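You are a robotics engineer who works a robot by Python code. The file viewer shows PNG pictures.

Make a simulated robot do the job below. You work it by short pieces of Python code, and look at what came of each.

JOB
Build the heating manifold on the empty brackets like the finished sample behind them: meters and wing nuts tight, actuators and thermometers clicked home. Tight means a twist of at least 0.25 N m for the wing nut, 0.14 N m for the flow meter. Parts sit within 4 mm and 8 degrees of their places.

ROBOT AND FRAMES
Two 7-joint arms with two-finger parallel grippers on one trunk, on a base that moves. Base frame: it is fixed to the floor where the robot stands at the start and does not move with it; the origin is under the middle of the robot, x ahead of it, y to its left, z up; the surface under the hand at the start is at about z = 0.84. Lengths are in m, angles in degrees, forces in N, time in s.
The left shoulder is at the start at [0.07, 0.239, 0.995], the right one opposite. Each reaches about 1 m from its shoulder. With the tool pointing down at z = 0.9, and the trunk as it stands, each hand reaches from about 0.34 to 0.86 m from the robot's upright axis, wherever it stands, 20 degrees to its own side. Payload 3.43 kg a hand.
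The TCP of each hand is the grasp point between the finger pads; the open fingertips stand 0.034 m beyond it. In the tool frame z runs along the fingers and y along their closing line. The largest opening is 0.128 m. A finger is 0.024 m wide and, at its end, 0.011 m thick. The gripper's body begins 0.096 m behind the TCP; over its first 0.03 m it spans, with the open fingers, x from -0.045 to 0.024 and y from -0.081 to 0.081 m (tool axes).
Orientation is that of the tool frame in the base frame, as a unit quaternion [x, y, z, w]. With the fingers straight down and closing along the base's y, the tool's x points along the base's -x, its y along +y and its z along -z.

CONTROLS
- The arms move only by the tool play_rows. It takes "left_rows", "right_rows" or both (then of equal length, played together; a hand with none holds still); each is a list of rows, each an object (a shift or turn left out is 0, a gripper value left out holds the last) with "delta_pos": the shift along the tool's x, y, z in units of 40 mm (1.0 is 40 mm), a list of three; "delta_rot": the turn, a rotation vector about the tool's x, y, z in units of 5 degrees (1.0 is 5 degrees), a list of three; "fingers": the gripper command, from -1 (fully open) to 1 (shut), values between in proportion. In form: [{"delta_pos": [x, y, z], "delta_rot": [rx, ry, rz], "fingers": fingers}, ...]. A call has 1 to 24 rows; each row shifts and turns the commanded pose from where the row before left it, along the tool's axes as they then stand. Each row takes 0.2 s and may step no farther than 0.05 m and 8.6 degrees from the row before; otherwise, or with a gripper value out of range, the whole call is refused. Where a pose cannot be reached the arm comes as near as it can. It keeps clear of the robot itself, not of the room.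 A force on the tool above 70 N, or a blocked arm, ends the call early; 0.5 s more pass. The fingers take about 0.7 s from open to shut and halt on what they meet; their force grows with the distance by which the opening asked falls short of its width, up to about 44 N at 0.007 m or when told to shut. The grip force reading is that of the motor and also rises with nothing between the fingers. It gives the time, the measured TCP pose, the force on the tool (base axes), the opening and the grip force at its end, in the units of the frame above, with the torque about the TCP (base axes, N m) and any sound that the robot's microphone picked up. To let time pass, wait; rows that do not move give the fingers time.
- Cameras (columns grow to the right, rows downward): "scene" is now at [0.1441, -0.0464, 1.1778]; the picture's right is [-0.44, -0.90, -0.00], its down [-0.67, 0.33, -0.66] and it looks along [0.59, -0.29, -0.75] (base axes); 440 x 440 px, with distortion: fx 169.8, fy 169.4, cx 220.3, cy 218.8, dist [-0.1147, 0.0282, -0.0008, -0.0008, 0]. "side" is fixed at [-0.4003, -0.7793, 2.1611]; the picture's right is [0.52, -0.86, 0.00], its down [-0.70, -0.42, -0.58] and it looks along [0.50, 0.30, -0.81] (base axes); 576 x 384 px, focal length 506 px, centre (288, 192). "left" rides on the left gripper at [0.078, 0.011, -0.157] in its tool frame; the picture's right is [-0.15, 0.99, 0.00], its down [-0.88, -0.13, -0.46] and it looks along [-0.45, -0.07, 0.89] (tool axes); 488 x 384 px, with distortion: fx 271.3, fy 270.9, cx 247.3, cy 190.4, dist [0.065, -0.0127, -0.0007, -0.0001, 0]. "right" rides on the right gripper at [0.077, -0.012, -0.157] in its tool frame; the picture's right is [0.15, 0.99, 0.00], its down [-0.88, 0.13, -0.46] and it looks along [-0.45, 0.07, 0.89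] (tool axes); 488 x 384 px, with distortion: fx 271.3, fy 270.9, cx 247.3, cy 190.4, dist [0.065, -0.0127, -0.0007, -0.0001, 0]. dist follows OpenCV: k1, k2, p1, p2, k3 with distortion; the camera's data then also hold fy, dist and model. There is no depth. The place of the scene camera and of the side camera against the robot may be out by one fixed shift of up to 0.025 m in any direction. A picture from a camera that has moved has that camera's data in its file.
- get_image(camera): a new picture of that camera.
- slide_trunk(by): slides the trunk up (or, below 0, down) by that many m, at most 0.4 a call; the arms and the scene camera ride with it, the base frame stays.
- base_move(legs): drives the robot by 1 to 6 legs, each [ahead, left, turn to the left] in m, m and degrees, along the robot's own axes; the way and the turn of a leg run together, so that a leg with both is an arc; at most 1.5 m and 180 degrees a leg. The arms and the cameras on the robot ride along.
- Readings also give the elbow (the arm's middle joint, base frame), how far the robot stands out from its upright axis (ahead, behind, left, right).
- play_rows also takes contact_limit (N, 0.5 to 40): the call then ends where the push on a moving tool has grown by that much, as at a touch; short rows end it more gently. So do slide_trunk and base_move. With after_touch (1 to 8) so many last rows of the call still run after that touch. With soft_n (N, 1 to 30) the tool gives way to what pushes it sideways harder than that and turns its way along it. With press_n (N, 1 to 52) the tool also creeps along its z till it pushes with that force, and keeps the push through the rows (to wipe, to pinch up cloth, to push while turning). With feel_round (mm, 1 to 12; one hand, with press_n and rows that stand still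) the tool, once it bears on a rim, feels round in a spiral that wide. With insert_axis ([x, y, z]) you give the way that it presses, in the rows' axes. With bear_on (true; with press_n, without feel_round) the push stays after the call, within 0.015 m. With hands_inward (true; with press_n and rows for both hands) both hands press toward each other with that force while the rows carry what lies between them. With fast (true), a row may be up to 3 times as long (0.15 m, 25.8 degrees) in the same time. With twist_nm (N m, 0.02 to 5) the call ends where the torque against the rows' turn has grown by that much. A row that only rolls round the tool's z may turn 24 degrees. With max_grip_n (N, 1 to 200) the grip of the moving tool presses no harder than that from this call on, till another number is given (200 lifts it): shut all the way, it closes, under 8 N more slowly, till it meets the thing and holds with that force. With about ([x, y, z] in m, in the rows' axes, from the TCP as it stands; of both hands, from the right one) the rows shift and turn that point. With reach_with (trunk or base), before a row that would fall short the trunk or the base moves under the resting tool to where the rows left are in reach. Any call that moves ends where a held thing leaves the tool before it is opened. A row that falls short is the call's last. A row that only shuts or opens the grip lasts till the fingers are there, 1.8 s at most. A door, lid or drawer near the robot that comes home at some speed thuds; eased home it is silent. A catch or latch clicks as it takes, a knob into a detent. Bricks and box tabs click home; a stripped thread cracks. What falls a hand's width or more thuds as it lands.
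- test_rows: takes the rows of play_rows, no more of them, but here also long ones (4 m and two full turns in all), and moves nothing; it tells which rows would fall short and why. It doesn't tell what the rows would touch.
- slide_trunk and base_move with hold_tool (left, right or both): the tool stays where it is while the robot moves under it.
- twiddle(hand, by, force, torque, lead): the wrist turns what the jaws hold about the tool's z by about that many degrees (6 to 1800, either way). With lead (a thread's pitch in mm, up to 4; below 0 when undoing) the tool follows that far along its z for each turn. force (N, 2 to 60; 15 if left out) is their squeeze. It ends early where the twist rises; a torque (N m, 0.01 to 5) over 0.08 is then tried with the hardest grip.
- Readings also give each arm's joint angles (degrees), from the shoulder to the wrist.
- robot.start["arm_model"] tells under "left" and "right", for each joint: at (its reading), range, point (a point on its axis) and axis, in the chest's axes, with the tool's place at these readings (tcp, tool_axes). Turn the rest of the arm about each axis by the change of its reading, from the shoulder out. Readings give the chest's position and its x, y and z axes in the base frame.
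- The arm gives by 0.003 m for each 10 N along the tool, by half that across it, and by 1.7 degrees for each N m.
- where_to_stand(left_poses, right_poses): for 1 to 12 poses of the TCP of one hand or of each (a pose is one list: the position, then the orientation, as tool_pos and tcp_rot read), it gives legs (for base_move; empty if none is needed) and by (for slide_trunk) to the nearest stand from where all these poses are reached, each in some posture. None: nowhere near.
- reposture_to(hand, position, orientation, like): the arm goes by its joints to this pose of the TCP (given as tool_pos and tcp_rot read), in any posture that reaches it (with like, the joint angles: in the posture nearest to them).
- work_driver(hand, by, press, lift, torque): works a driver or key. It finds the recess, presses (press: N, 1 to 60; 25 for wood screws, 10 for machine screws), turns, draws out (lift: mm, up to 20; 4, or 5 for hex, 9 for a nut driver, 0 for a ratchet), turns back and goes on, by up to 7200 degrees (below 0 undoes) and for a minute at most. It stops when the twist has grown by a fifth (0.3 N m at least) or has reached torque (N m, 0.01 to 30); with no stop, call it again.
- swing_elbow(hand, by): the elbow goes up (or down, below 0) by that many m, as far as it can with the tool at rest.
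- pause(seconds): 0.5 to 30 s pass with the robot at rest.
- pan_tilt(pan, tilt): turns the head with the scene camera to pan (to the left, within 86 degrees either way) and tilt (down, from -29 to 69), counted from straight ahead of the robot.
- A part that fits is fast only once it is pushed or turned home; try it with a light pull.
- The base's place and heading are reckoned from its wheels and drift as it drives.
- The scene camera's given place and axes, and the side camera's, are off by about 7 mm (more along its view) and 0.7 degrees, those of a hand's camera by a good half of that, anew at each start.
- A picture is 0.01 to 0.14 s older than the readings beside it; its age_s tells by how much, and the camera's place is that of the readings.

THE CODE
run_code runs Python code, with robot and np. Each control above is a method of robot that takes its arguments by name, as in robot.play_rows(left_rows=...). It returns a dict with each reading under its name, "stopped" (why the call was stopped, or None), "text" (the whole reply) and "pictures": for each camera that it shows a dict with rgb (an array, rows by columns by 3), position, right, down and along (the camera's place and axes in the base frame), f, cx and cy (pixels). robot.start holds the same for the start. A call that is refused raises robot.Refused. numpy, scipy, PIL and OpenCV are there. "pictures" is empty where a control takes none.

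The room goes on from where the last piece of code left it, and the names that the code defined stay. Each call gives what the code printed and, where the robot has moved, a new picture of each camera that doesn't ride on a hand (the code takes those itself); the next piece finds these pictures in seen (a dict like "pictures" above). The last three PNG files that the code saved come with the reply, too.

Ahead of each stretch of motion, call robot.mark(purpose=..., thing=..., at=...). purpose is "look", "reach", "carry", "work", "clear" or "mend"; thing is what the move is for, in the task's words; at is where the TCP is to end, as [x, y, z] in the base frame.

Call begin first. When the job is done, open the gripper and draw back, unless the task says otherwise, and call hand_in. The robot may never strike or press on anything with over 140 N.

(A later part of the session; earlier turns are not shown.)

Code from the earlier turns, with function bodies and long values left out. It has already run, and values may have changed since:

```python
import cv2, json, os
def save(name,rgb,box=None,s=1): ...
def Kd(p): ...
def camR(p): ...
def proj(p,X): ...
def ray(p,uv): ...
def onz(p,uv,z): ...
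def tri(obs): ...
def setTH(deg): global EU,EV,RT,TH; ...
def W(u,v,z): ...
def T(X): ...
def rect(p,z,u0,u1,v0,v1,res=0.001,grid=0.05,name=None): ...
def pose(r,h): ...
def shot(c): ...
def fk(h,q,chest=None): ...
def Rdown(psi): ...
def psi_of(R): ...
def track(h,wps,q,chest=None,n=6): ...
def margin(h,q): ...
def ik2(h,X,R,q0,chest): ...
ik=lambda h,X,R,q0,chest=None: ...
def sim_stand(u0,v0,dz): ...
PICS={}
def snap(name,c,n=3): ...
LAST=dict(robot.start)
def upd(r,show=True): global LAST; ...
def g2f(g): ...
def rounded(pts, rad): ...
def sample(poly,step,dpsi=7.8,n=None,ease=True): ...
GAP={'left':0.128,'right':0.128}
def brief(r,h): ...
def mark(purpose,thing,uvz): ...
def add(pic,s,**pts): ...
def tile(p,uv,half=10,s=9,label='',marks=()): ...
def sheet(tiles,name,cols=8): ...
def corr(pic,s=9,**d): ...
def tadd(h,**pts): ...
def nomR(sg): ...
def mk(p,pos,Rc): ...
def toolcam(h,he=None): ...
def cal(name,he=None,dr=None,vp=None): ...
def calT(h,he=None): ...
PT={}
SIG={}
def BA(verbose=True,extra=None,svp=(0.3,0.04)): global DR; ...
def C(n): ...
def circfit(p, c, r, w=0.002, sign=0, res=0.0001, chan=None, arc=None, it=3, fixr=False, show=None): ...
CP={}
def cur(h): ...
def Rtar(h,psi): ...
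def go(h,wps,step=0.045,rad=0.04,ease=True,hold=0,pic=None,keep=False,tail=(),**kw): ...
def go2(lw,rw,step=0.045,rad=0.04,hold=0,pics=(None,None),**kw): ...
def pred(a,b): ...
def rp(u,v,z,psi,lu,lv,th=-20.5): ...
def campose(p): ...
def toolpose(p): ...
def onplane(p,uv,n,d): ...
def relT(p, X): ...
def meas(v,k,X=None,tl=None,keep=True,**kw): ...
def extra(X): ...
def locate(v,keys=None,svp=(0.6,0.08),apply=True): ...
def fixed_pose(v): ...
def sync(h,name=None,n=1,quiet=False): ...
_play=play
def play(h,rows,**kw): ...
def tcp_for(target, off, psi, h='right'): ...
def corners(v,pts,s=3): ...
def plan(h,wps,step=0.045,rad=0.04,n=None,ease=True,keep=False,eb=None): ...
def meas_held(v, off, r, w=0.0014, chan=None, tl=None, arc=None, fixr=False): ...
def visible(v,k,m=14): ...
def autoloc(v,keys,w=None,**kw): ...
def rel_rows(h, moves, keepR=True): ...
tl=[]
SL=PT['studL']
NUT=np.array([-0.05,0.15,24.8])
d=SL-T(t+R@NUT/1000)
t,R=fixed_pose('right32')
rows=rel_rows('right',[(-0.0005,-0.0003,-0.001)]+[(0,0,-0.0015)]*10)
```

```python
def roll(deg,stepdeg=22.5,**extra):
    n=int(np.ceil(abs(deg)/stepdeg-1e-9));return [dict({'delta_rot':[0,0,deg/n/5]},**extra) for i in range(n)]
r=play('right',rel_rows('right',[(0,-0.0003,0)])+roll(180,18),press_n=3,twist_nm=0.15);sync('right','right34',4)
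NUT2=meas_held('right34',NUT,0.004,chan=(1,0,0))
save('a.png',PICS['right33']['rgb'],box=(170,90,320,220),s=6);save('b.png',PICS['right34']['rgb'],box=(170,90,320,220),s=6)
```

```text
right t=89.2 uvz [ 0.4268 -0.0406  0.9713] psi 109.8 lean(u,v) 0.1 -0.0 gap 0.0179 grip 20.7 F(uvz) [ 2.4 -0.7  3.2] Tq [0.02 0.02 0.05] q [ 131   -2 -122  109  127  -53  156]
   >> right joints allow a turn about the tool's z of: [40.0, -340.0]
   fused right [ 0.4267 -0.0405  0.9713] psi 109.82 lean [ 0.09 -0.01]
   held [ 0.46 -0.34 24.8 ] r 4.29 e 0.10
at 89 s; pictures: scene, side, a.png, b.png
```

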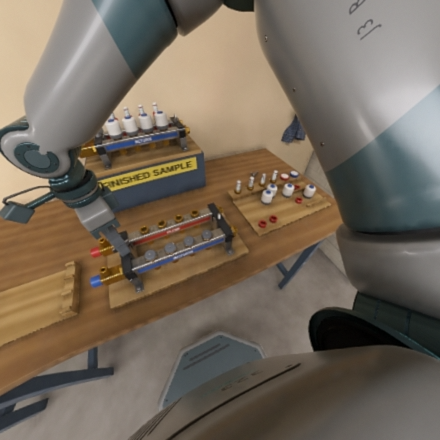

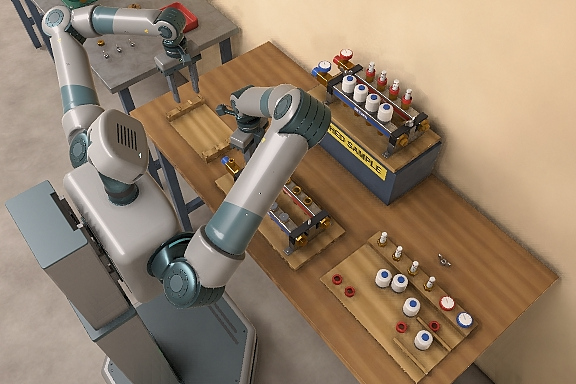

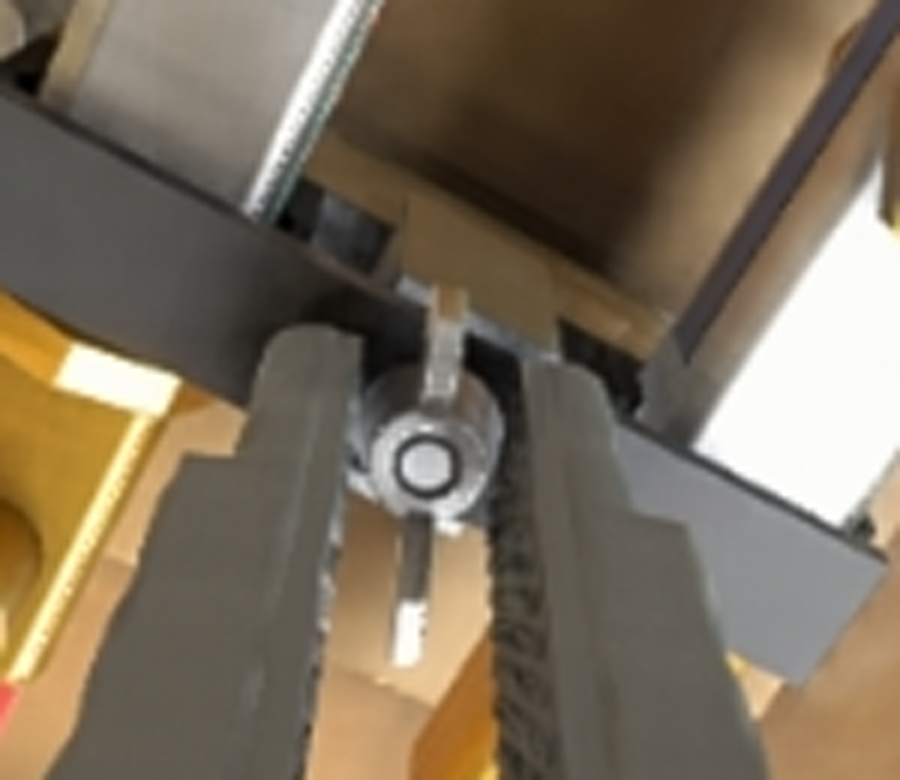

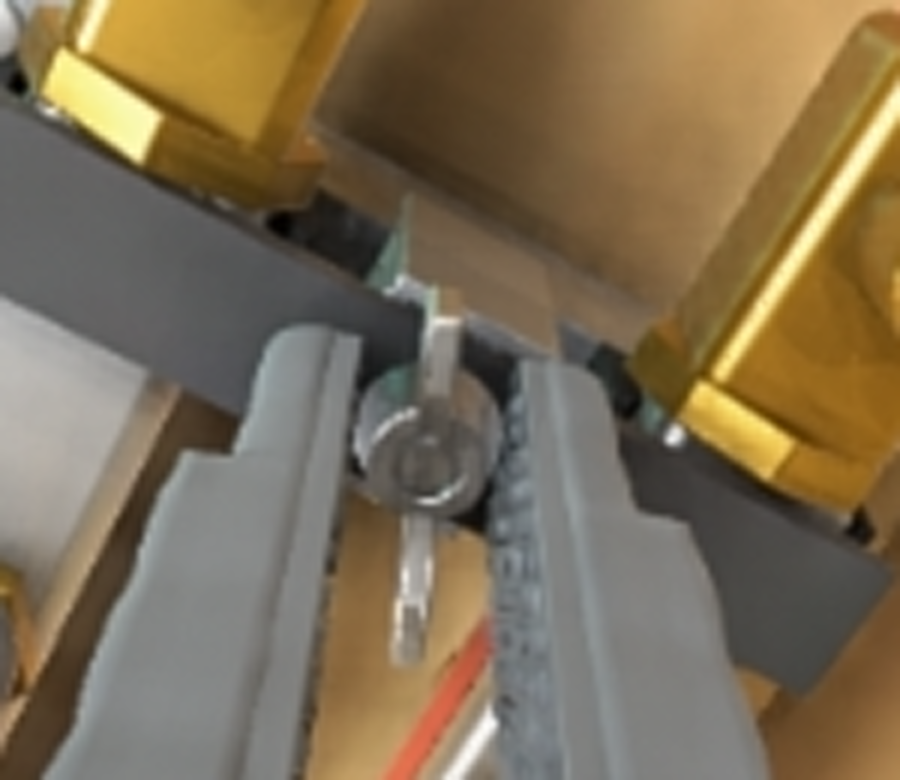

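```python
def regrip(back=180,gap=0.054,z=None,grip=22):
    sync('right',quiet=True);dz=0.0007 if z is None else float(np.clip(z-cur('right')[2]+0.0007,-0.003,0.003))
    rows=[{'fingers':g2f(gap)}]+[{'delta_pos':[0,0,-dz/0.04],'delta_rot':[0,0,-7/5]}]+roll(-(back-7),22)+[{},{'fingers':1.0}]
    return _play('right',rows,max_grip_n=grip)
for i in range(2):
    regrip(z=0.9715)
    sync('right','right35',2)
    r=play('right',roll(180,18),press_n=2,twist_nm=0.15);sync('right','right36',2)
    if r['stopped']: break
save('a.png',np.hstack([PICS[k]['rgb'][90:220,170:320] for k in('right35','right36')]),s=5)
```

```text
right t=94.0 uvz [ 0.4268 -0.0406  0.971 ] psi 289.9 lean(u,v) 0.0 -0.3 gap 0.0179 grip 21.1 F(uvz) [ 2.8  0.1 -0.7] Tq [ 0.05 -0.06  0.01] q [109   6 -98 109 106 -79 -10]
   >> left_mean force: [0.11, -0.06, -0.1]
   >> right_mean force: [0.32, 0.11, 0.11]
   >> right joints allow a turn about the tool's z of: [220.0, -160.0]
   fused right [ 0.4271 -0.0407  0.9716] psi 289.89 lean [-0.05 -0.19]
right t=96.9 uvz [ 0.4264 -0.0399  0.9704] psi 109.7 lean(u,v) 0.0 0.0 gap 0.0179 grip 21.3 F(uvz) [2.3 2.1 2.8] Tq [ 0.03 -0.05  0.07] q [ 125    2 -115  109  120  -60  162]
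   >> right joints allow a turn about the tool's z of: [40.0, -340.0]
   fused right [ 0.427  -0.0405  0.9708] psi 109.74 lean [ 0.09 -0.02]
right t=101.4 uvz [ 0.4265 -0.0403  0.9708] psi 290.0 lean(u,v) 0.1 -0.0 gap 0.0181 grip 16.0 F(uvz) [2.8 1.6 0. ] Tq [ 0.05 -0.07 -0.02] q [106   7 -94 109 104 -82  -9]
   >> left_mean force: [-0.06, 0.03, 0.04]
   >> right_mean force: [0.42, -0.18, 0.16]
   >> right joints allow a turn about the tool's z of: [220.0, -160.0]
   fused right [ 0.4266 -0.0409  0.9713] psi 290.05 lean [ 0.04 -0.01]
right t=104.3 uvz [ 0.4264 -0.0399  0.9702] psi 110.0 lean(u,v) -0.1 0.0 gap 0.0181 grip 21.2 F(uvz) [3.  1.8 1.9] Tq [ 0.06 -0.04  0.05] q [ 119    4 -109  109  114  -66  165]
   >> right joints allow a turn about the tool's z of: [40.0, -340.0]
   fused right [ 0.4269 -0.0405  0.9707] psi 109.99 lean [-0.03 -0.08]
at 104 s; pictures: scene, side, a.png
```

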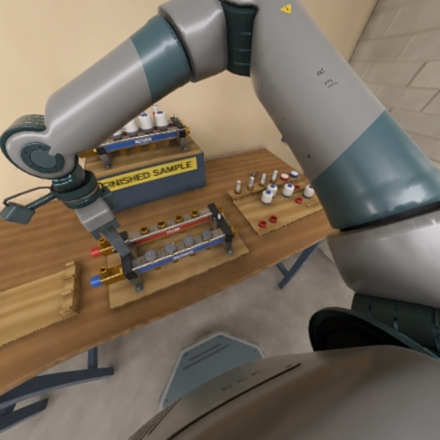

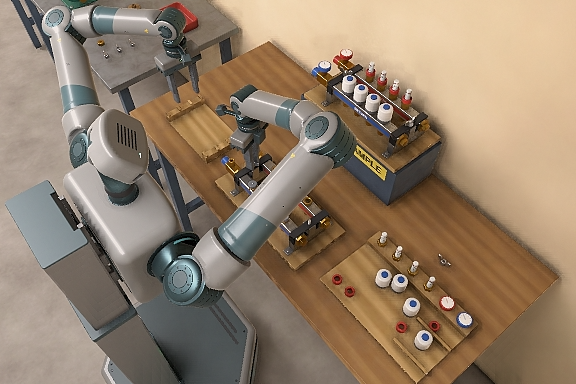

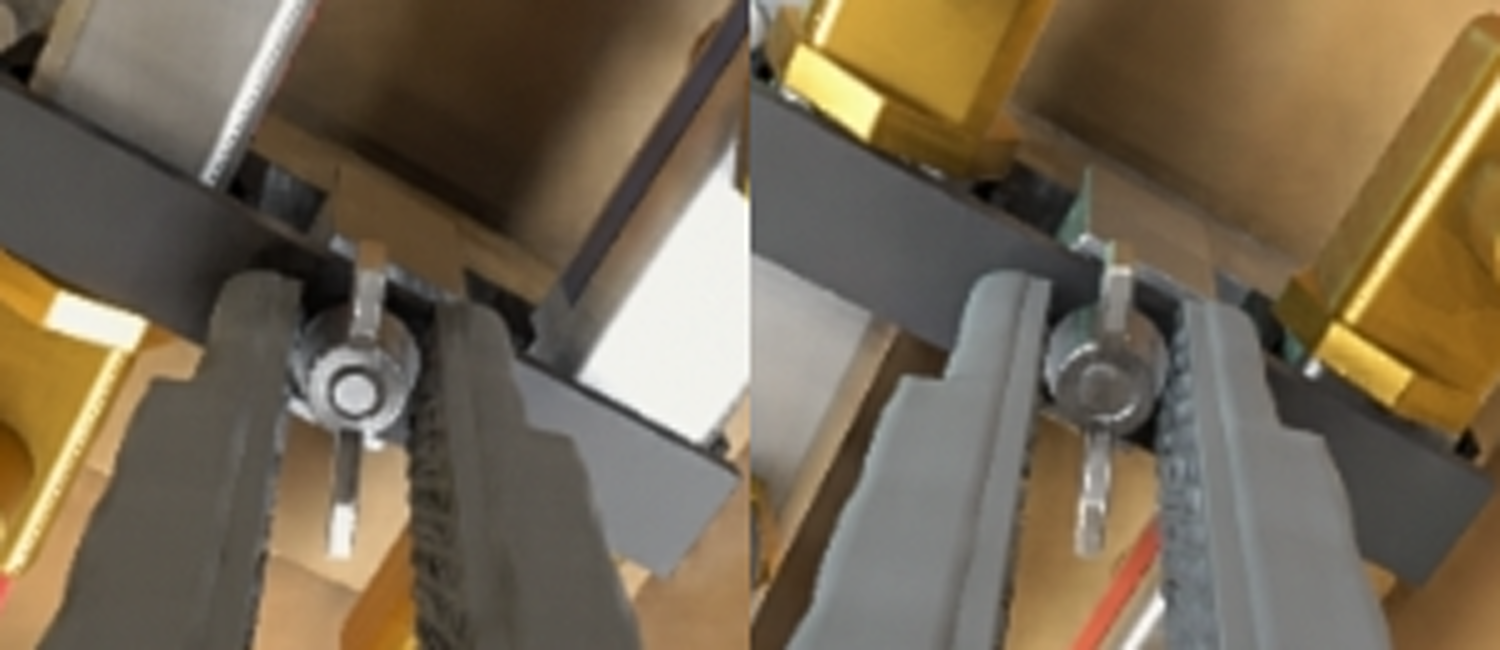

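```python
def short(r,h='right'):
    t,R=pose(r,h);m=[l for l in r['text'].split('\n') if l.startswith(('sound','heard','stopped','a touch')) or 'click' in l or 'crack' in l or 'thud' in l]
    print('  t=%.0f'%r['clock'],T(t).round(4),'psi %.1f gap %.4f grip %.0f'%(psi_of(R),r[h+'_finger_gap'],r[h+'_gripper_force']),'F',T(r[h+'_ft_force']).round(1),'Tq',T(r[h+'_ft_torque']).round(2),'q7',r[h+'_joint angles'][6],m)
def regrip(back=180,gap=0.054,z=None,grip=22,shift=(0,0)):
    sync('right',quiet=True);dz=0.0007 if z is None else float(np.clip(z-cur('right')[2]+0.0007,-0.003,0.003))
    d=CP['right'][1].T@W(shift[0],shift[1],dz)/0.04
    rows=[{'fingers':g2f(gap)}]+[{'delta_pos':[float(x) for x in d],'delta_rot':[0,0,-7/5]}]+roll(-(back-7),22)+[{'fingers':1.0}]
    rows.insert(-1,{})
    r=upd(robot.play_rows(right_rows=rows,max_grip_n=grip),False);short(r);return r
def stroke(deg=180,stepdeg=18,tw=0.15,**kw):
    r=upd(robot.play_rows(right_rows=roll(deg,stepdeg),press_n=2,twist_nm=tw,**kw),False);short(r);return r
for i in range(7):
    r=regrip(z=0.9705,shift=(0.0004,0.0002) if i==0 else (0,0))
    if r['stopped'] or not 0.016<r['right_finger_gap']<0.02: break
    r=stroke()
    if r['stopped'] or T(r['right_ft_torque'])[2]>0.12: break
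print(r['text']);sync('right','right37',4)
save('a.png',PICS['right37']['rgb'],box=(170,90,320,220),s=6)
```

```text
t=109 [ 0.4272 -0.0409  0.9717] psi 290.0 gap 0.0181 grip 21 F [2.4 0.4 0.5] Tq [ 0.03 -0.05  0.03] q7 -8.2 []
  t=112 [ 0.4262 -0.0392  0.971 ] psi 109.9 gap 0.0181 grip 21 F [-1.2  3.2  1.4] Tq [ 0.04 -0.05  0.01] q7 168.1 []
  t=116 [ 0.4277 -0.0409  0.9703] psi 289.9 gap 0.0181 grip 21 F [ 2.4  0.7 -0.5] Tq [ 0.04 -0.07  0.  ] q7 -7.4 []
  t=119 [ 0.4272 -0.041   0.9708] psi 109.7 gap 0.0181 grip 20 F [1.4 2.3 1.7] Tq [ 0.05 -0.03  0.04] q7 170.0 []
  t=124 [ 0.4269 -0.0406  0.9704] psi 289.9 gap 0.0180 grip 17 F [3.  1.8 0.3] Tq [-0.02 -0.02 -0.02] q7 -6.9 []
  t=127 [ 0.427  -0.0404  0.9703] psi 109.9 gap 0.0180 grip 22 F [2.6 2.2 1.6] Tq [0.03 0.02 0.07] q7 171.1 []
  t=131 [ 0.4267 -0.0401  0.9703] psi 289.7 gap 0.0182 grip 17 F [3.8 3.5 0.9] Tq [ 0.13 -0.1   0.  ] q7 -6.1 []
  t=134 [ 0.4264 -0.0391  0.9697] psi 109.7 gap 0.0166 grip 21 F [4.4 5.7 1.9] Tq [ 0.06 -0.03  0.07] q7 172.6 []
  t=139 [ 0.427  -0.04    0.9701] psi 289.7 gap 0.0166 grip 21 F [5.4 3.2 0.1] Tq [ 0.01  0.05 -0.09] q7 -5.8 []
  t=142 [ 0.4262 -0.0406  0.9696] psi 109.8 gap 0.0166 grip 21 F [4.2 3.1 1. ] Tq [-0.02 -0.03  0.02] q7 173.4 []
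  t=147 [ 0.4265 -0.0408  0.9697] psi 289.7 gap 0.0166 grip 22 F [ 5.3  2.7 -0.4] Tq [-0.05 -0.08  0.04] q7 -5.7 []
  t=148 [ 0.4273 -0.0418  0.9697] psi 251.4 gap 0.0171 grip 22 F [ 0.4 -0.9 -0.8] Tq [-0.05  0.   -0.22] q7 32.4 ['stopped in row 4 (right hand): the torque grew by the amount asked; the commanded pose is now the measured one']
clock: 148.1
left_tool_pos: [0.4618, 0.1062, 1.0534]
left_tcp_rot: [-0.57, 0.822, -0.003, -0.002]
left_ft_force: [1.0, 0.0, -0.7]
left_ft_torque: [0.01, 0.03, -0.01]
left_finger_gap: 0.0596
left_gripper_force: 0.0
left_joint angles: [132.2, 71.4, -111.6, 127.2, -68.5, 96.7, -35.2]
left_elbow: [0.344, 0.4225, 1.2375]
right_tool_pos: [0.3856, -0.1888, 0.9697]
right_tcp_rot: [-0.43, 0.903, 0.0, 0.003]
right_ft_force: [0.1, -1.0, -0.8]
right_ft_torque: [-0.05, 0.02, -0.22]
right_finger_gap: 0.0171
right_gripper_force: 22.3
right_joint angles: [93.5, 6.5, -82.1, 109.9, 95.5, -96.4, 32.4]
right_elbow: [0.3081, -0.5165, 1.1663]
right joints allow a turn about the tool's z of: [140.0, -200.0]
trunk travel left (down, up): [-0.616, 0.324]
robot x, y, heading: [-0.0675, -0.1048, -20.6]
stands out: [0.569, 0.299, 0.716, 0.323]
chest position: [-0.0644, -0.1016, 1.1355]
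chest axes: [[0.936, -0.3521, -0.0036], [0.3521, 0.936, -0.0015], [0.0039, 0.0001, 1.0]]
head pan, tilt: [-26.0, 48.4]
stopped in row 4 (right hand): the torque grew by the amount asked; the commanded pose is now the measured one
   fused right [ 0.4271 -0.0422  0.9697] psi 251.44 lean [0.28 0.25]
at 148 s; pictures: scene, side, a.png
```

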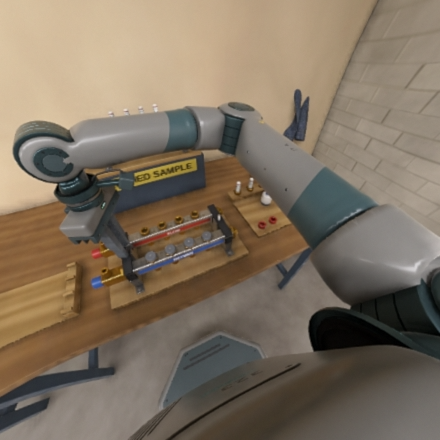

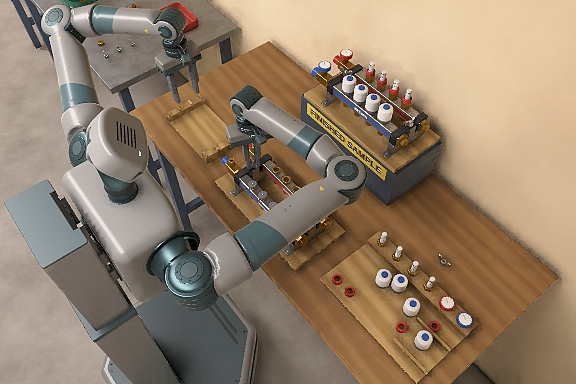

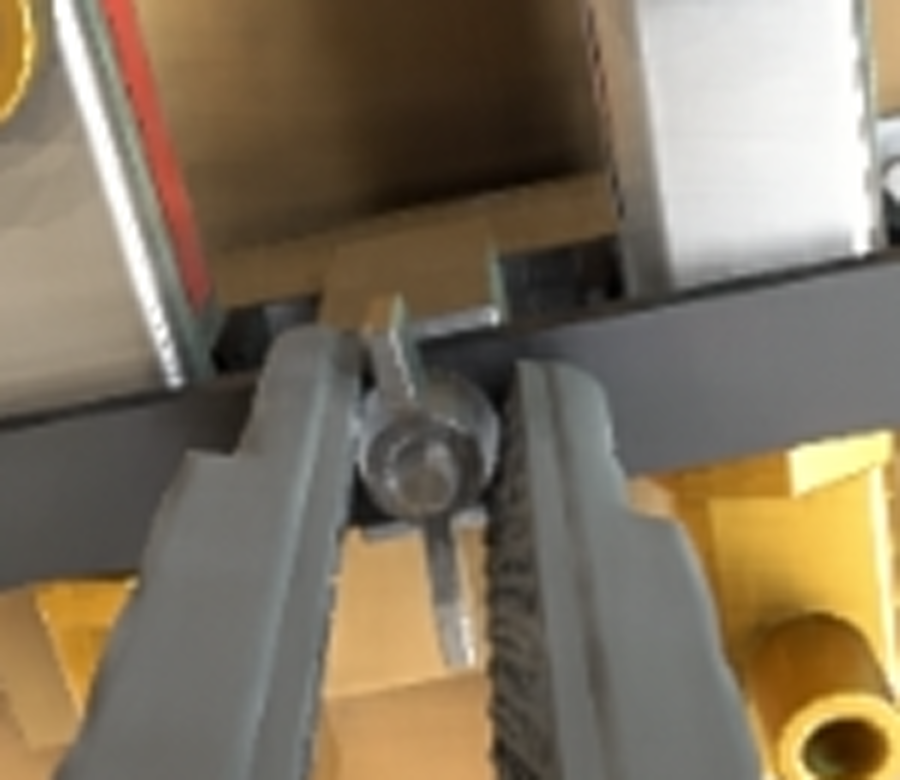

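```python
def tq(r): return T(r['right_ft_torque'])[2]
r=upd(robot.play_rows(right_rows=[{'fingers':1.0,'delta_rot':[0,0,0.4/5]},{},{}],max_grip_n=200),False);short(r)
t0=tq(r)
r=upd(robot.play_rows(right_rows=roll(24,1.5),twist_nm=float(np.clip(0.34-t0,0.05,0.55))),False);short(r);print(r['text'].split('\n')[-1])
sync('right','right38',4)
save('a.png',np.hstack([PICS[k]['rgb'][90:220,170:320] for k in('right37','right38')]),s=5)
```

```text
t=149 [ 0.4273 -0.0418  0.9697] psi 252.7 gap 0.0164 grip 44 F [ 1.8 -2.3  0.1] Tq [-0.19  0.19 -0.12] q7 31.2 []
  t=154 [ 0.4273 -0.0414  0.9697] psi 229.5 gap 0.0165 grip 44 F [-3.  -0.7  0.5] Tq [-0.03 -0.03 -0.02] q7 54.3 ['stopped in row 16 (right hand): the torque grew by the amount asked; the commanded pose is now the measured one']
stopped in row 16 (right hand): the torque grew by the amount asked; the commanded pose is now the measured one
   fused right [ 0.4272 -0.0418  0.9701] psi 229.44 lean [0.15 0.46]
at 154 s; pictures: scene, side, a.png
```

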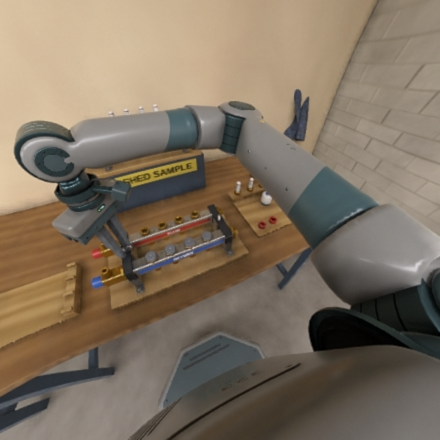

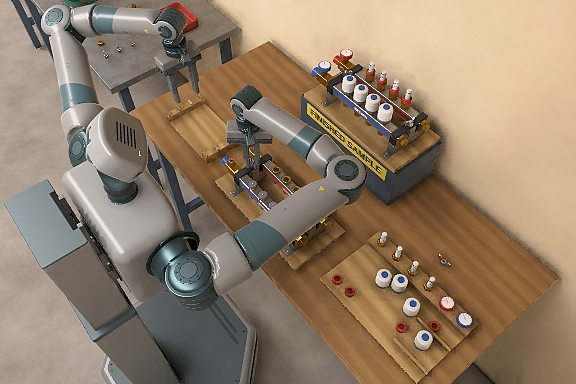

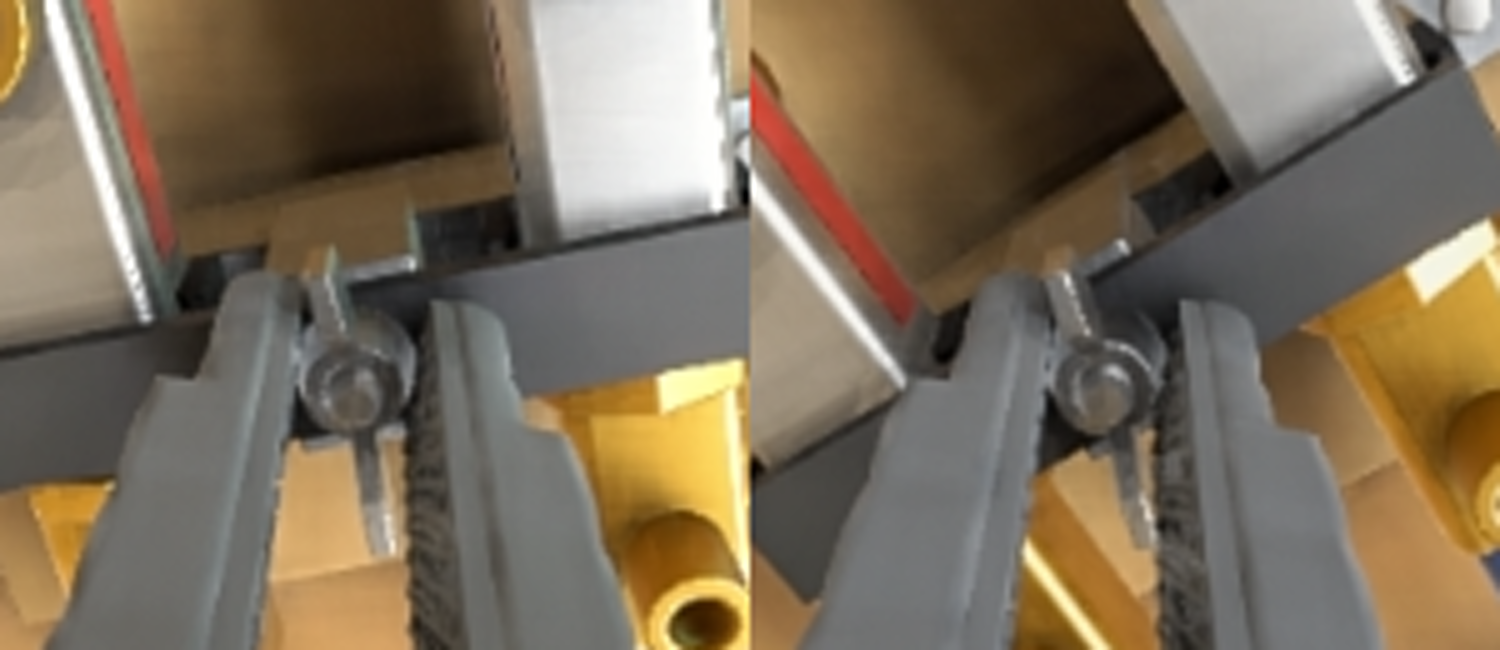

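```python
r=upd(robot.play_rows(right_rows=roll(2.4,1.2),twist_nm=0.5),False);short(r)
```

```text
t=154 [ 0.4273 -0.0414  0.9697] psi 228.4 gap 0.0165 grip 44 F [-3.4 -0.4  0.2] Tq [0.1  0.08 0.45] q7 55.3 []
at 154 s; pictures: scene, side
```

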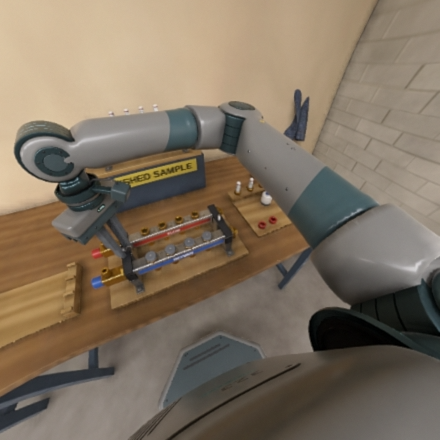

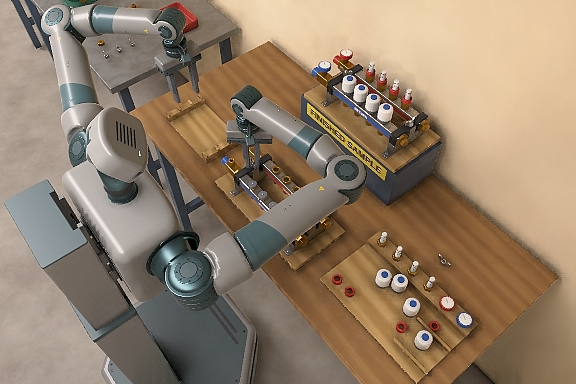

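```python
mark('clear','wing nut',(0.43,-0.05,1.02))
r=upd(robot.play_rows(right_rows=[{'fingers':g2f(0.04),'delta_rot':[0,0,-0.6/5]}]),False);short(r);GAP['right']=0.04
mark('reach','wing nut',(0.6815,-0.617,0.874))
wps=[(None,None,1.02,229,0.04),(0.50,-0.42,1.02,255,0.034),(0.6815,-0.617,0.99,268,0.03),(0.6815,-0.617,0.895,268,0.028)]
rows,_=plan('right',wps,rad=0.04);print(len(rows),robot.test_rows(right_rows=rows[:24])['text'])
r=go('right',wps,rad=0.04,pic='right40')
tl=[];N2=meas('right40','wing2',tl=tl,w=0.002)
p=cal('right40');tl.append(cv2.resize(tile(p,proj(p,W(*N2))[0],half=45,s=9),(280,280)));sheet(tl,'a.png',2)
a=rect(p,0.859,0.65,0.71,-0.65,-0.585,res=0.0001,grid=0.01,name='b.png');save('c.png',p['rgb'],s=2)
```

```text
t=155 [ 0.4278 -0.0409  0.9705] psi 227.7 gap 0.0397 grip 0 F [0.3 0.5 0.2] Tq [-0.01  0.01  0.  ] q7 55.7 []
19 every row is in reach
right t=159.5 uvz [ 0.6817 -0.6193  0.8965] psi 268.1 lean(u,v) 0.3 -0.0 gap 0.0291 grip 0.1 F(uvz) [-0.7 -0.2  0.2] Tq [-0.01 -0.04  0.03] q [ 88  50 -84  64  87 -92 -74]
   >> right joints allow a turn about the tool's z of: [240.0, -90.0]
   fused right [ 0.6818 -0.6187  0.8959] psi 268.06 lean [ 0.29 -0.01]
   right40 wing2 [ 0.6817 -0.6169  0.849 ] r 4.0 e 0.09 d [ 0.2 -0.5]
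at 159 s; pictures: scene, side, a.png, b.png, c.png
```

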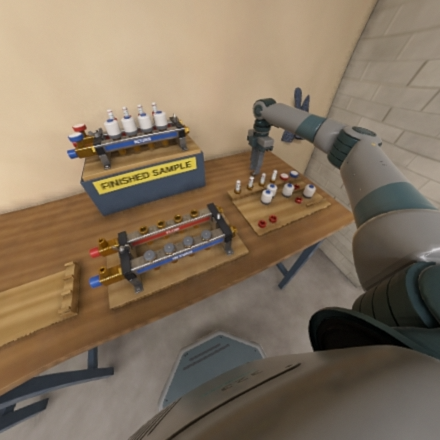

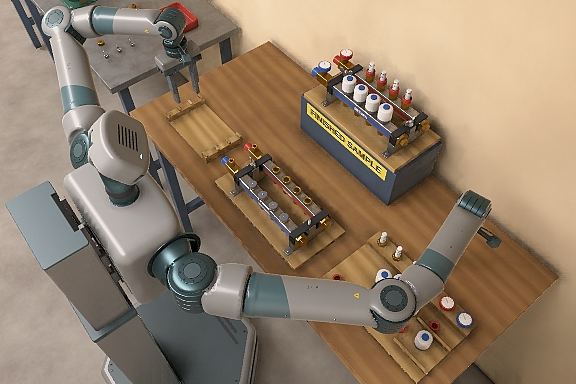

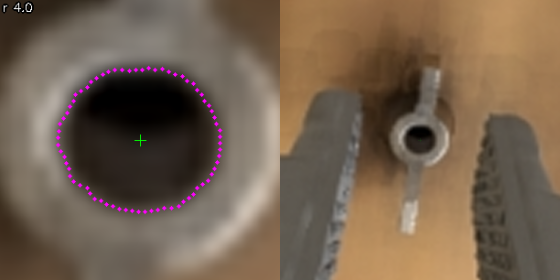

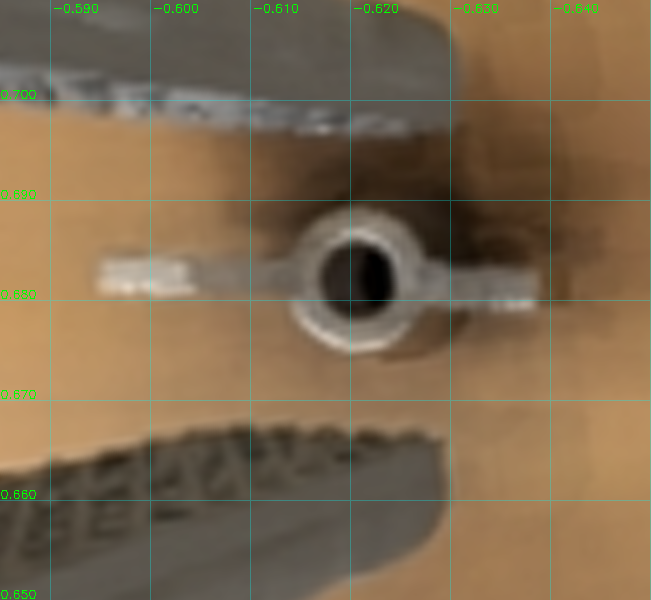

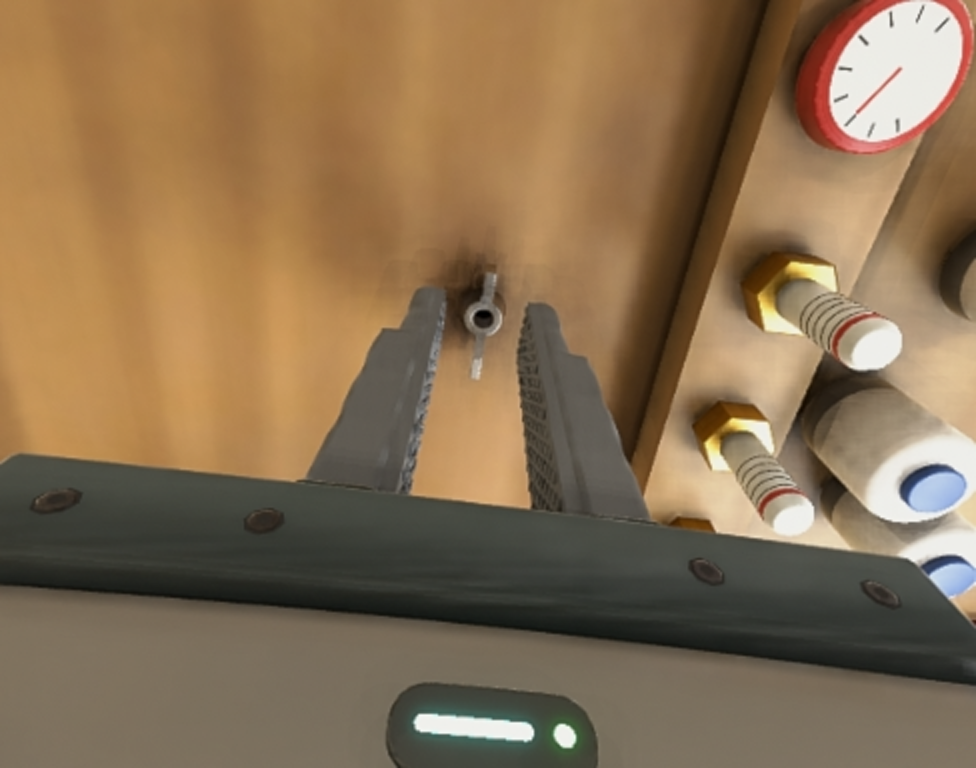

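```python
add('right40',2,thR=(901,69),m4=(874,343),m3=(793,516));SIG[('right40','m4')]=SIG[('right40','m3')]=0.9;SIG[('right40','thR')]=0.6
r=go('right',[(N2[0],N2[1],0.888,268.2,0.026),(N2[0],N2[1],0.8735,268.2,0.026)],rad=0.003,step=0.006,hold=1,tail=[{'fingers':1.0}],max_grip_n=22,pic='right41')
tl=[];NUT=meas_held('right41',(0,0,cur('right')[2]*1000-849),0.004,chan=(1,0,0),tl=tl)
assert 0.015<LAST['right_finger_gap']<0.02
SR=PT['studR'].copy()
mark('carry','wing nut',(SR[0],SR[1],0.973))
r=go('right',[(None,None,1.0,268.2),(0.58,-0.52,1.02,280),(SR[0],SR[1],1.02,300),(SR[0],SR[1],0.991,300)],rad=0.03,hold=1,pic='right42')
n2=meas_held('right42',NUT,0.004,chan=(1,0,0),tl=tl)
autoloc('right42',['R3','R4','B3','B4'])
t,R=fixed_pose('right42');print('nut at',T(t+R@NUT/1000),'stud',SR)
sheet(tl,'a.png',2);save('b.png',PICS['right42']['rgb'],s=3)
```

```text
right t=161.6 uvz [ 0.681  -0.6172  0.8736] psi 268.2 lean(u,v) 0.0 0.0 gap 0.0182 grip 21.1 F(uvz) [-1.1  0.1  2.9] Tq [-0.04  0.08  0.01] q [ 86  50 -84  63  86 -91 -74]
   >> left_mean force: [0.05, 0.1, 0.02]
   >> right_mean force: [-0.49, -0.33, 1.5]
   >> right joints allow a turn about the tool's z of: [240.0, -90.0]
   fused right [ 0.6811 -0.6172  0.8739] psi 268.17 lean [-0.01  0.03]
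   held [-1.    0.01 24.89] r 4.09 e 0.09
right t=165.1 uvz [ 0.4266 -0.3109  0.9924] psi 299.8 lean(u,v) -0.1 0.1 gap 0.0182 grip 20.2 F(uvz) [-0.  -0.9 -0.6] Tq [-0.02  0.02 -0.01] q [ 97  45 -80 129 103 -98 -35]
   >> right joints allow a turn about the tool's z of: [210.0, -140.0]
   fused right [ 0.4267 -0.3108  0.9919] psi 299.77 lean [-0.05  0.18]
   held [-1.07  0.03 24.89] r 4.35 e 0.09
     R3 d [-0.8  0.1] r 8.5 e 0.14 
     R4 d [-1.3  0.3] r 8.9 e 0.17 REJ
     B4 d [-0.8 -0.7] r 1.8 e 0.05 
   locate right42 ['R3', 'B4'] shift uvz mm [ 0.72  0.48 -0.23] rot [-0.01  0.01 -0.03] maxres px 0.27
nut at [ 0.4269 -0.3093  0.9668] stud [ 0.4279 -0.3109  0.9464]
at 165 s; pictures: scene, side, a.png, b.png
```

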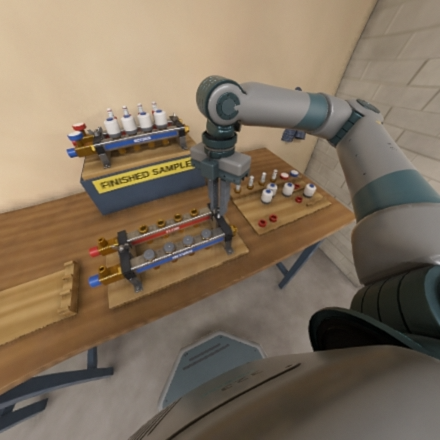

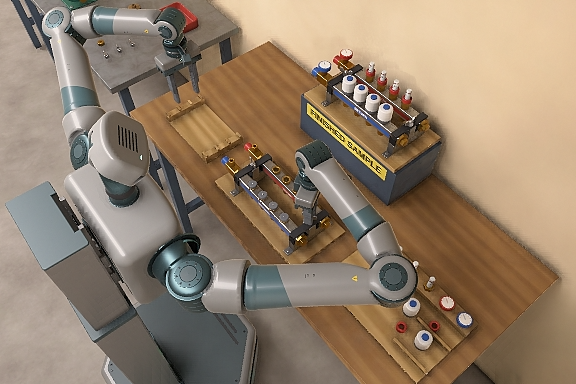

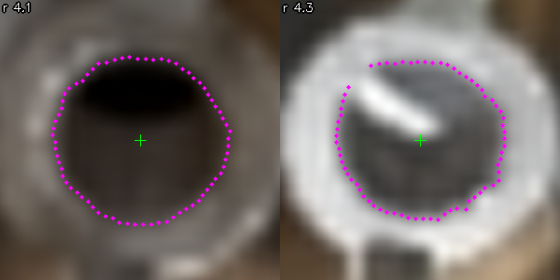

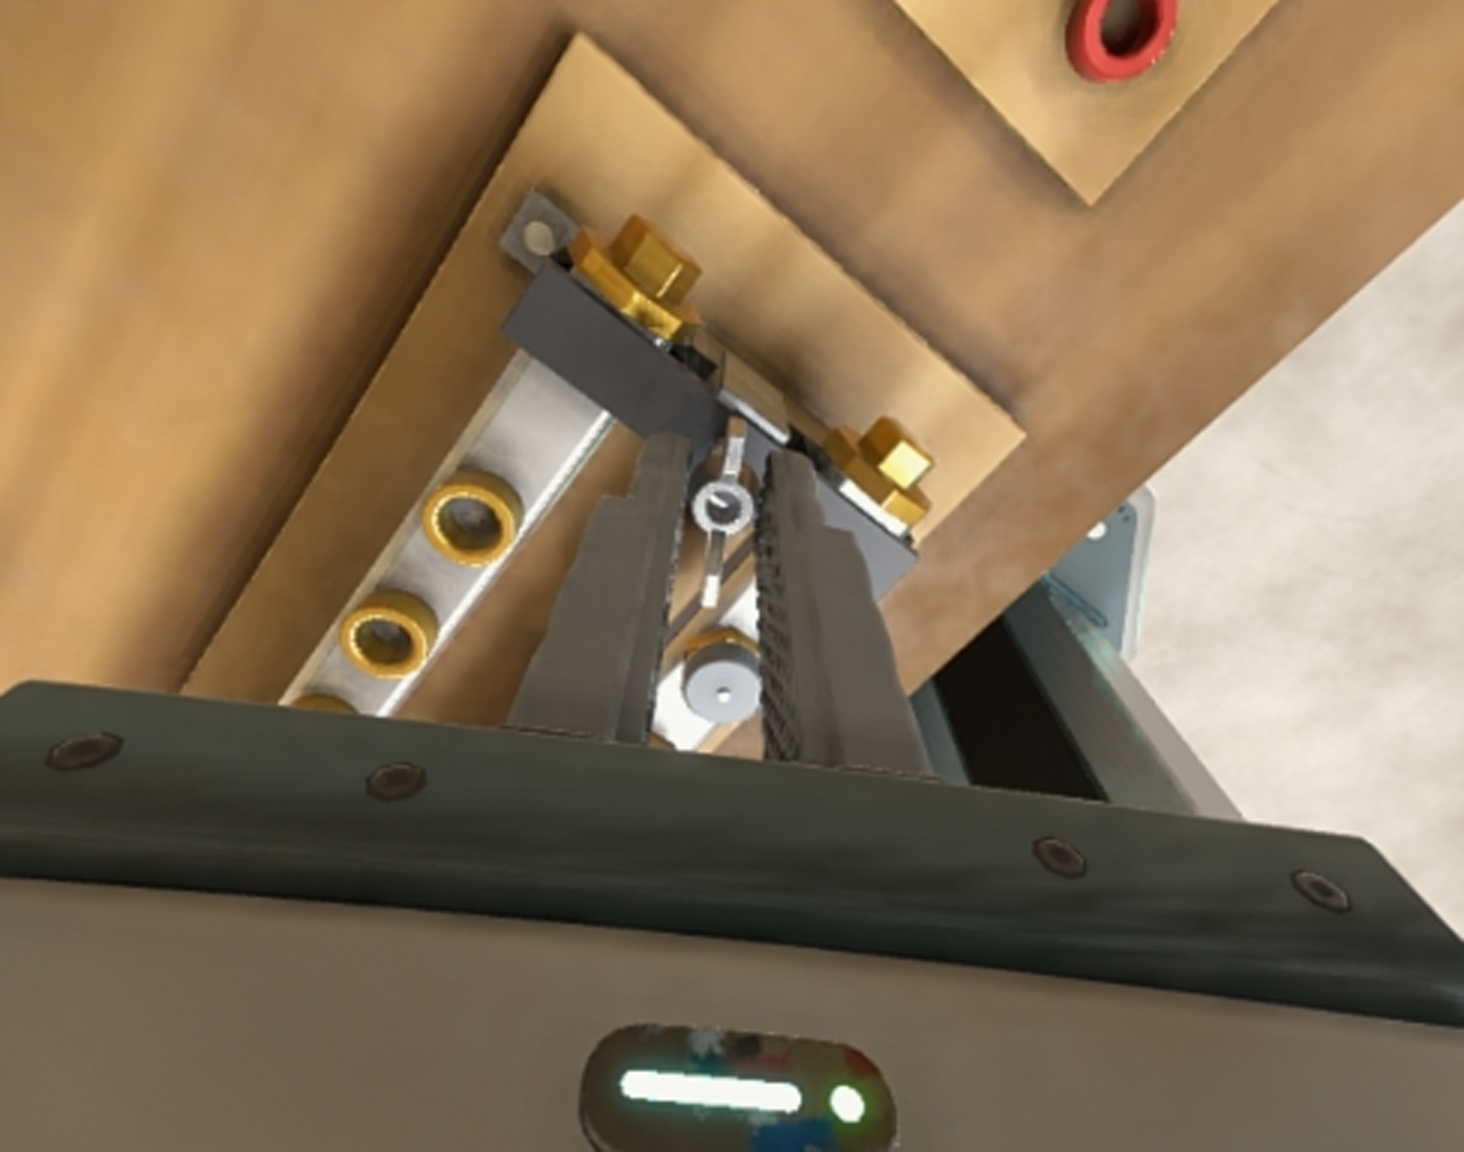

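```python
add('right42',3,RBfar=(539,238),boardFR=(581,33),boardNR=(1026,434))
meas('right42','R4')
locate('right42')
NUT=np.array([-1.0,0.05,24.9])
t,R=fixed_pose('right42');d=SR-T(t+R@NUT/1000);print(d)
rows=rel_rows('right',[(d[0],d[1],-0.002),(0,0,-0.002)]+[(0,0,-0.002)]*11)
r=play('right',rows,contact_limit=6);sync('right','right43',4)
save('b.png',PICS['right43']['rgb'],box=(170,90,320,220),s=6)
```

```text
right42 R4 [ 0.4713 -0.2501  0.9363] r 8.8 e 0.15 d [-1.3  0.3]
   locate right42 ['R3', 'B4', 'RBfar', 'boardFR', 'boardNR', 'R4'] shift uvz mm [ 1.19 -0.    0.18] rot [-0.03 -0.03  0.06] maxres px 1.73
[ 0.0005 -0.0011 -0.0208]
right t=167.8 uvz [ 0.4279 -0.3117  0.974 ] psi 299.8 lean(u,v) -0.1 0.0 gap 0.0182 grip 20.9 F(uvz) [-2.4  0.4  0. ] Tq [0.   0.09 0.03] q [ 95  45 -81 129 101 -97 -35]
   >> right joints allow a turn about the tool's z of: [210.0, -140.0]
   >> stopped in row 11 (right hand): the force on the tool changed by as much as was asked; the commanded pose now lies on the row's line, as far along as the tool got
   STOPPED stopped in row 11 (right hand): the force on the tool changed by as much as was asked; the commanded pose now lies on the row's line, as far along as the tool got
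   fused right [ 0.428  -0.312   0.9733] psi 299.85 lean [-0.12  0.13]
at 168 s; pictures: scene, side, b.png
```

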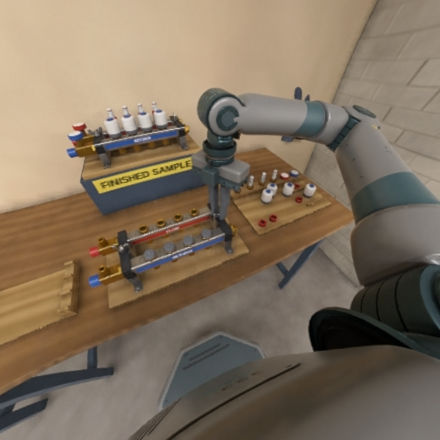

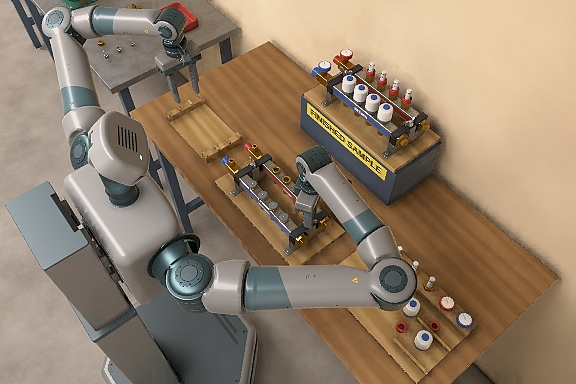

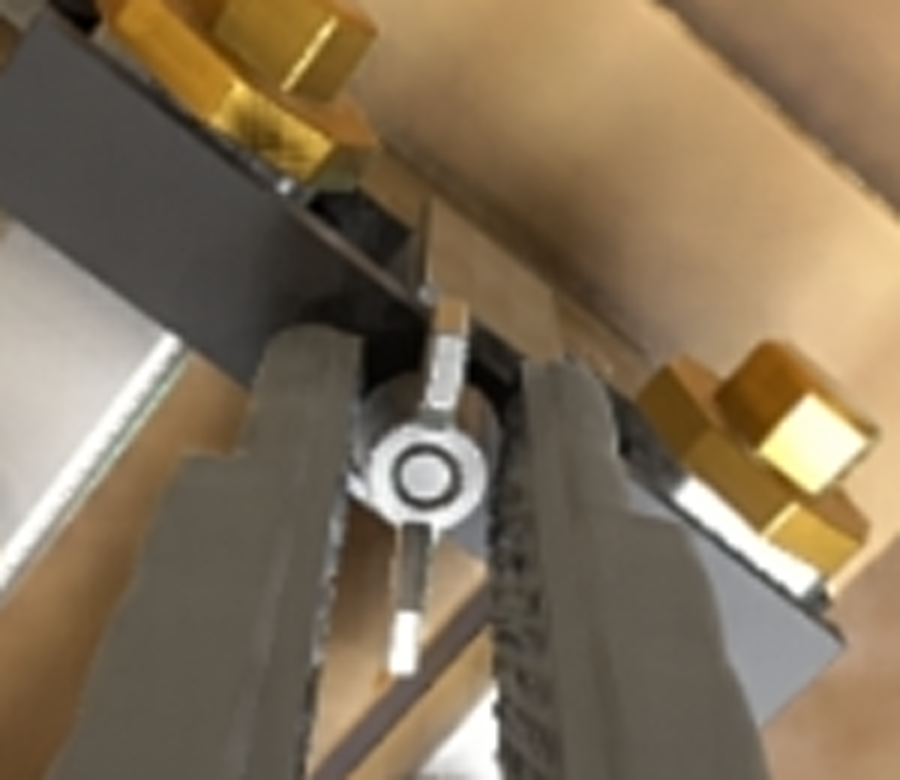

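```python
mark('work','wing nut',(SR[0],SR[1],0.969))
rows=rel_rows('right',[(-0.0003,0,0)])+roll(180,20)
try:
    r=upd(robot.play_rows(right_rows=rows,press_n=3,twist_nm=0.15,about=[-0.001,0,0]),False);sh=np.array([0.0005,-0.00087])
except robot.Refused as e:
    print('refused',e);r=upd(robot.play_rows(right_rows=rows,press_n=3,twist_nm=0.15),False);sh=np.array([-0.0005,0.00087])
short(r)
nst=1
while not r['stopped'] and nst<8:
    r=regrip(z=max(0.9685,0.9725-0.0007*nst),shift=sh)
    if r['stopped'] or not 0.016<r['right_finger_gap']<0.02: break
    F=T(r['right_ft_force'])[:2]
    r=stroke(stepdeg=22.5 if nst<7 else 18);nst+=1
    F=(F+T(r['right_ft_force'])[:2])/2;sh=np.clip(F*0.0001,-0.0005,0.0005)
    if tq(r)>0.12: break
print(nst);sync('right','right44',4)
save('a.png',PICS['right44']['rgb'],box=(170,90,320,220),s=6)
```

```text
t=171 [ 0.4258 -0.3096  0.9728] psi 120.1 gap 0.0182 grip 21 F [-2.9  0.4  2.1] Tq [0.03 0.   0.03] q7 144.1 []
  t=176 [ 0.4272 -0.3127  0.9723] psi 299.9 gap 0.0182 grip 21 F [-0.6 -0.1 -0.1] Tq [-0.   -0.02 -0.02] q7 -34.4 []
  t=178 [ 0.4277 -0.3102  0.9722] psi 120.0 gap 0.0182 grip 20 F [-3.7  1.2  2.2] Tq [0.02 0.06 0.03] q7 144.5 []
  t=184 [ 0.4273 -0.3114  0.9707] psi 300.2 gap 0.0182 grip 22 F [-2.1  0.8  1. ] Tq [ 0.01 -0.02 -0.02] q7 -34.2 []
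  t=186 [ 0.4267 -0.3095  0.9696] psi 120.2 gap 0.0182 grip 21 F [-1.7  1.1  2.4] Tq [ 0.03 -0.04  0.04] q7 145.0 []
  t=191 [ 0.4276 -0.311   0.9712] psi 300.0 gap 0.0182 grip 21 F [ 0.7 -1.2  0.6] Tq [-0.03 -0.02  0.02] q7 -34.2 []
  t=194 [ 0.4268 -0.3102  0.9689] psi 119.7 gap 0.0182 grip 21 F [-2.2  4.3  2.1] Tq [ 0.1  -0.03  0.02] q7 145.2 []
  t=198 [ 0.4289 -0.3113  0.9703] psi 300.0 gap 0.0183 grip 15 F [0.2 0.2 0.3] Tq [-0.   -0.09  0.  ] q7 -34.4 []
  t=201 [ 0.4264 -0.3102  0.9687] psi 119.6 gap 0.0180 grip 22 F [-2.5  3.   0.9] Tq [0.09 0.14 0.04] q7 145.2 []
  t=206 [ 0.4275 -0.3115  0.9689] psi 299.9 gap 0.0180 grip 22 F [-2.4  0.4  0.7] Tq [ 0.02 -0.06  0.  ] q7 -34.2 []
  t=209 [ 0.4279 -0.3104  0.9687] psi 120.0 gap 0.0180 grip 22 F [-4.2  2.5  1.5] Tq [0.14 0.15 0.02] q7 145.2 []
  t=214 [ 0.4277 -0.3116  0.969 ] psi 299.7 gap 0.0180 grip 21 F [ 1.8 -0.8  1. ] Tq [-0.01  0.04  0.02] q7 -34.0 []
  t=217 [ 0.4279 -0.3098  0.9684] psi 119.7 gap 0.0180 grip 21 F [-2.4  3.7  2.7] Tq [0.06 0.11 0.03] q7 145.6 []
  t=222 [ 0.4279 -0.3106  0.9686] psi 299.7 gap 0.0180 grip 21 F [-2.4  1.1  0.5] Tq [ 0.12 -0.05 -0.02] q7 -34.2 []
  t=224 [ 0.4265 -0.3105  0.968 ] psi 119.7 gap 0.0180 grip 21 F [-2.8 -0.3  2.6] Tq [-0.   -0.02  0.06] q7 145.4 []
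8
   fused right [ 0.4268 -0.3099  0.968 ] psi 119.75 lean [-0.15  0.13]
at 224 s; pictures: scene, side, a.png
```

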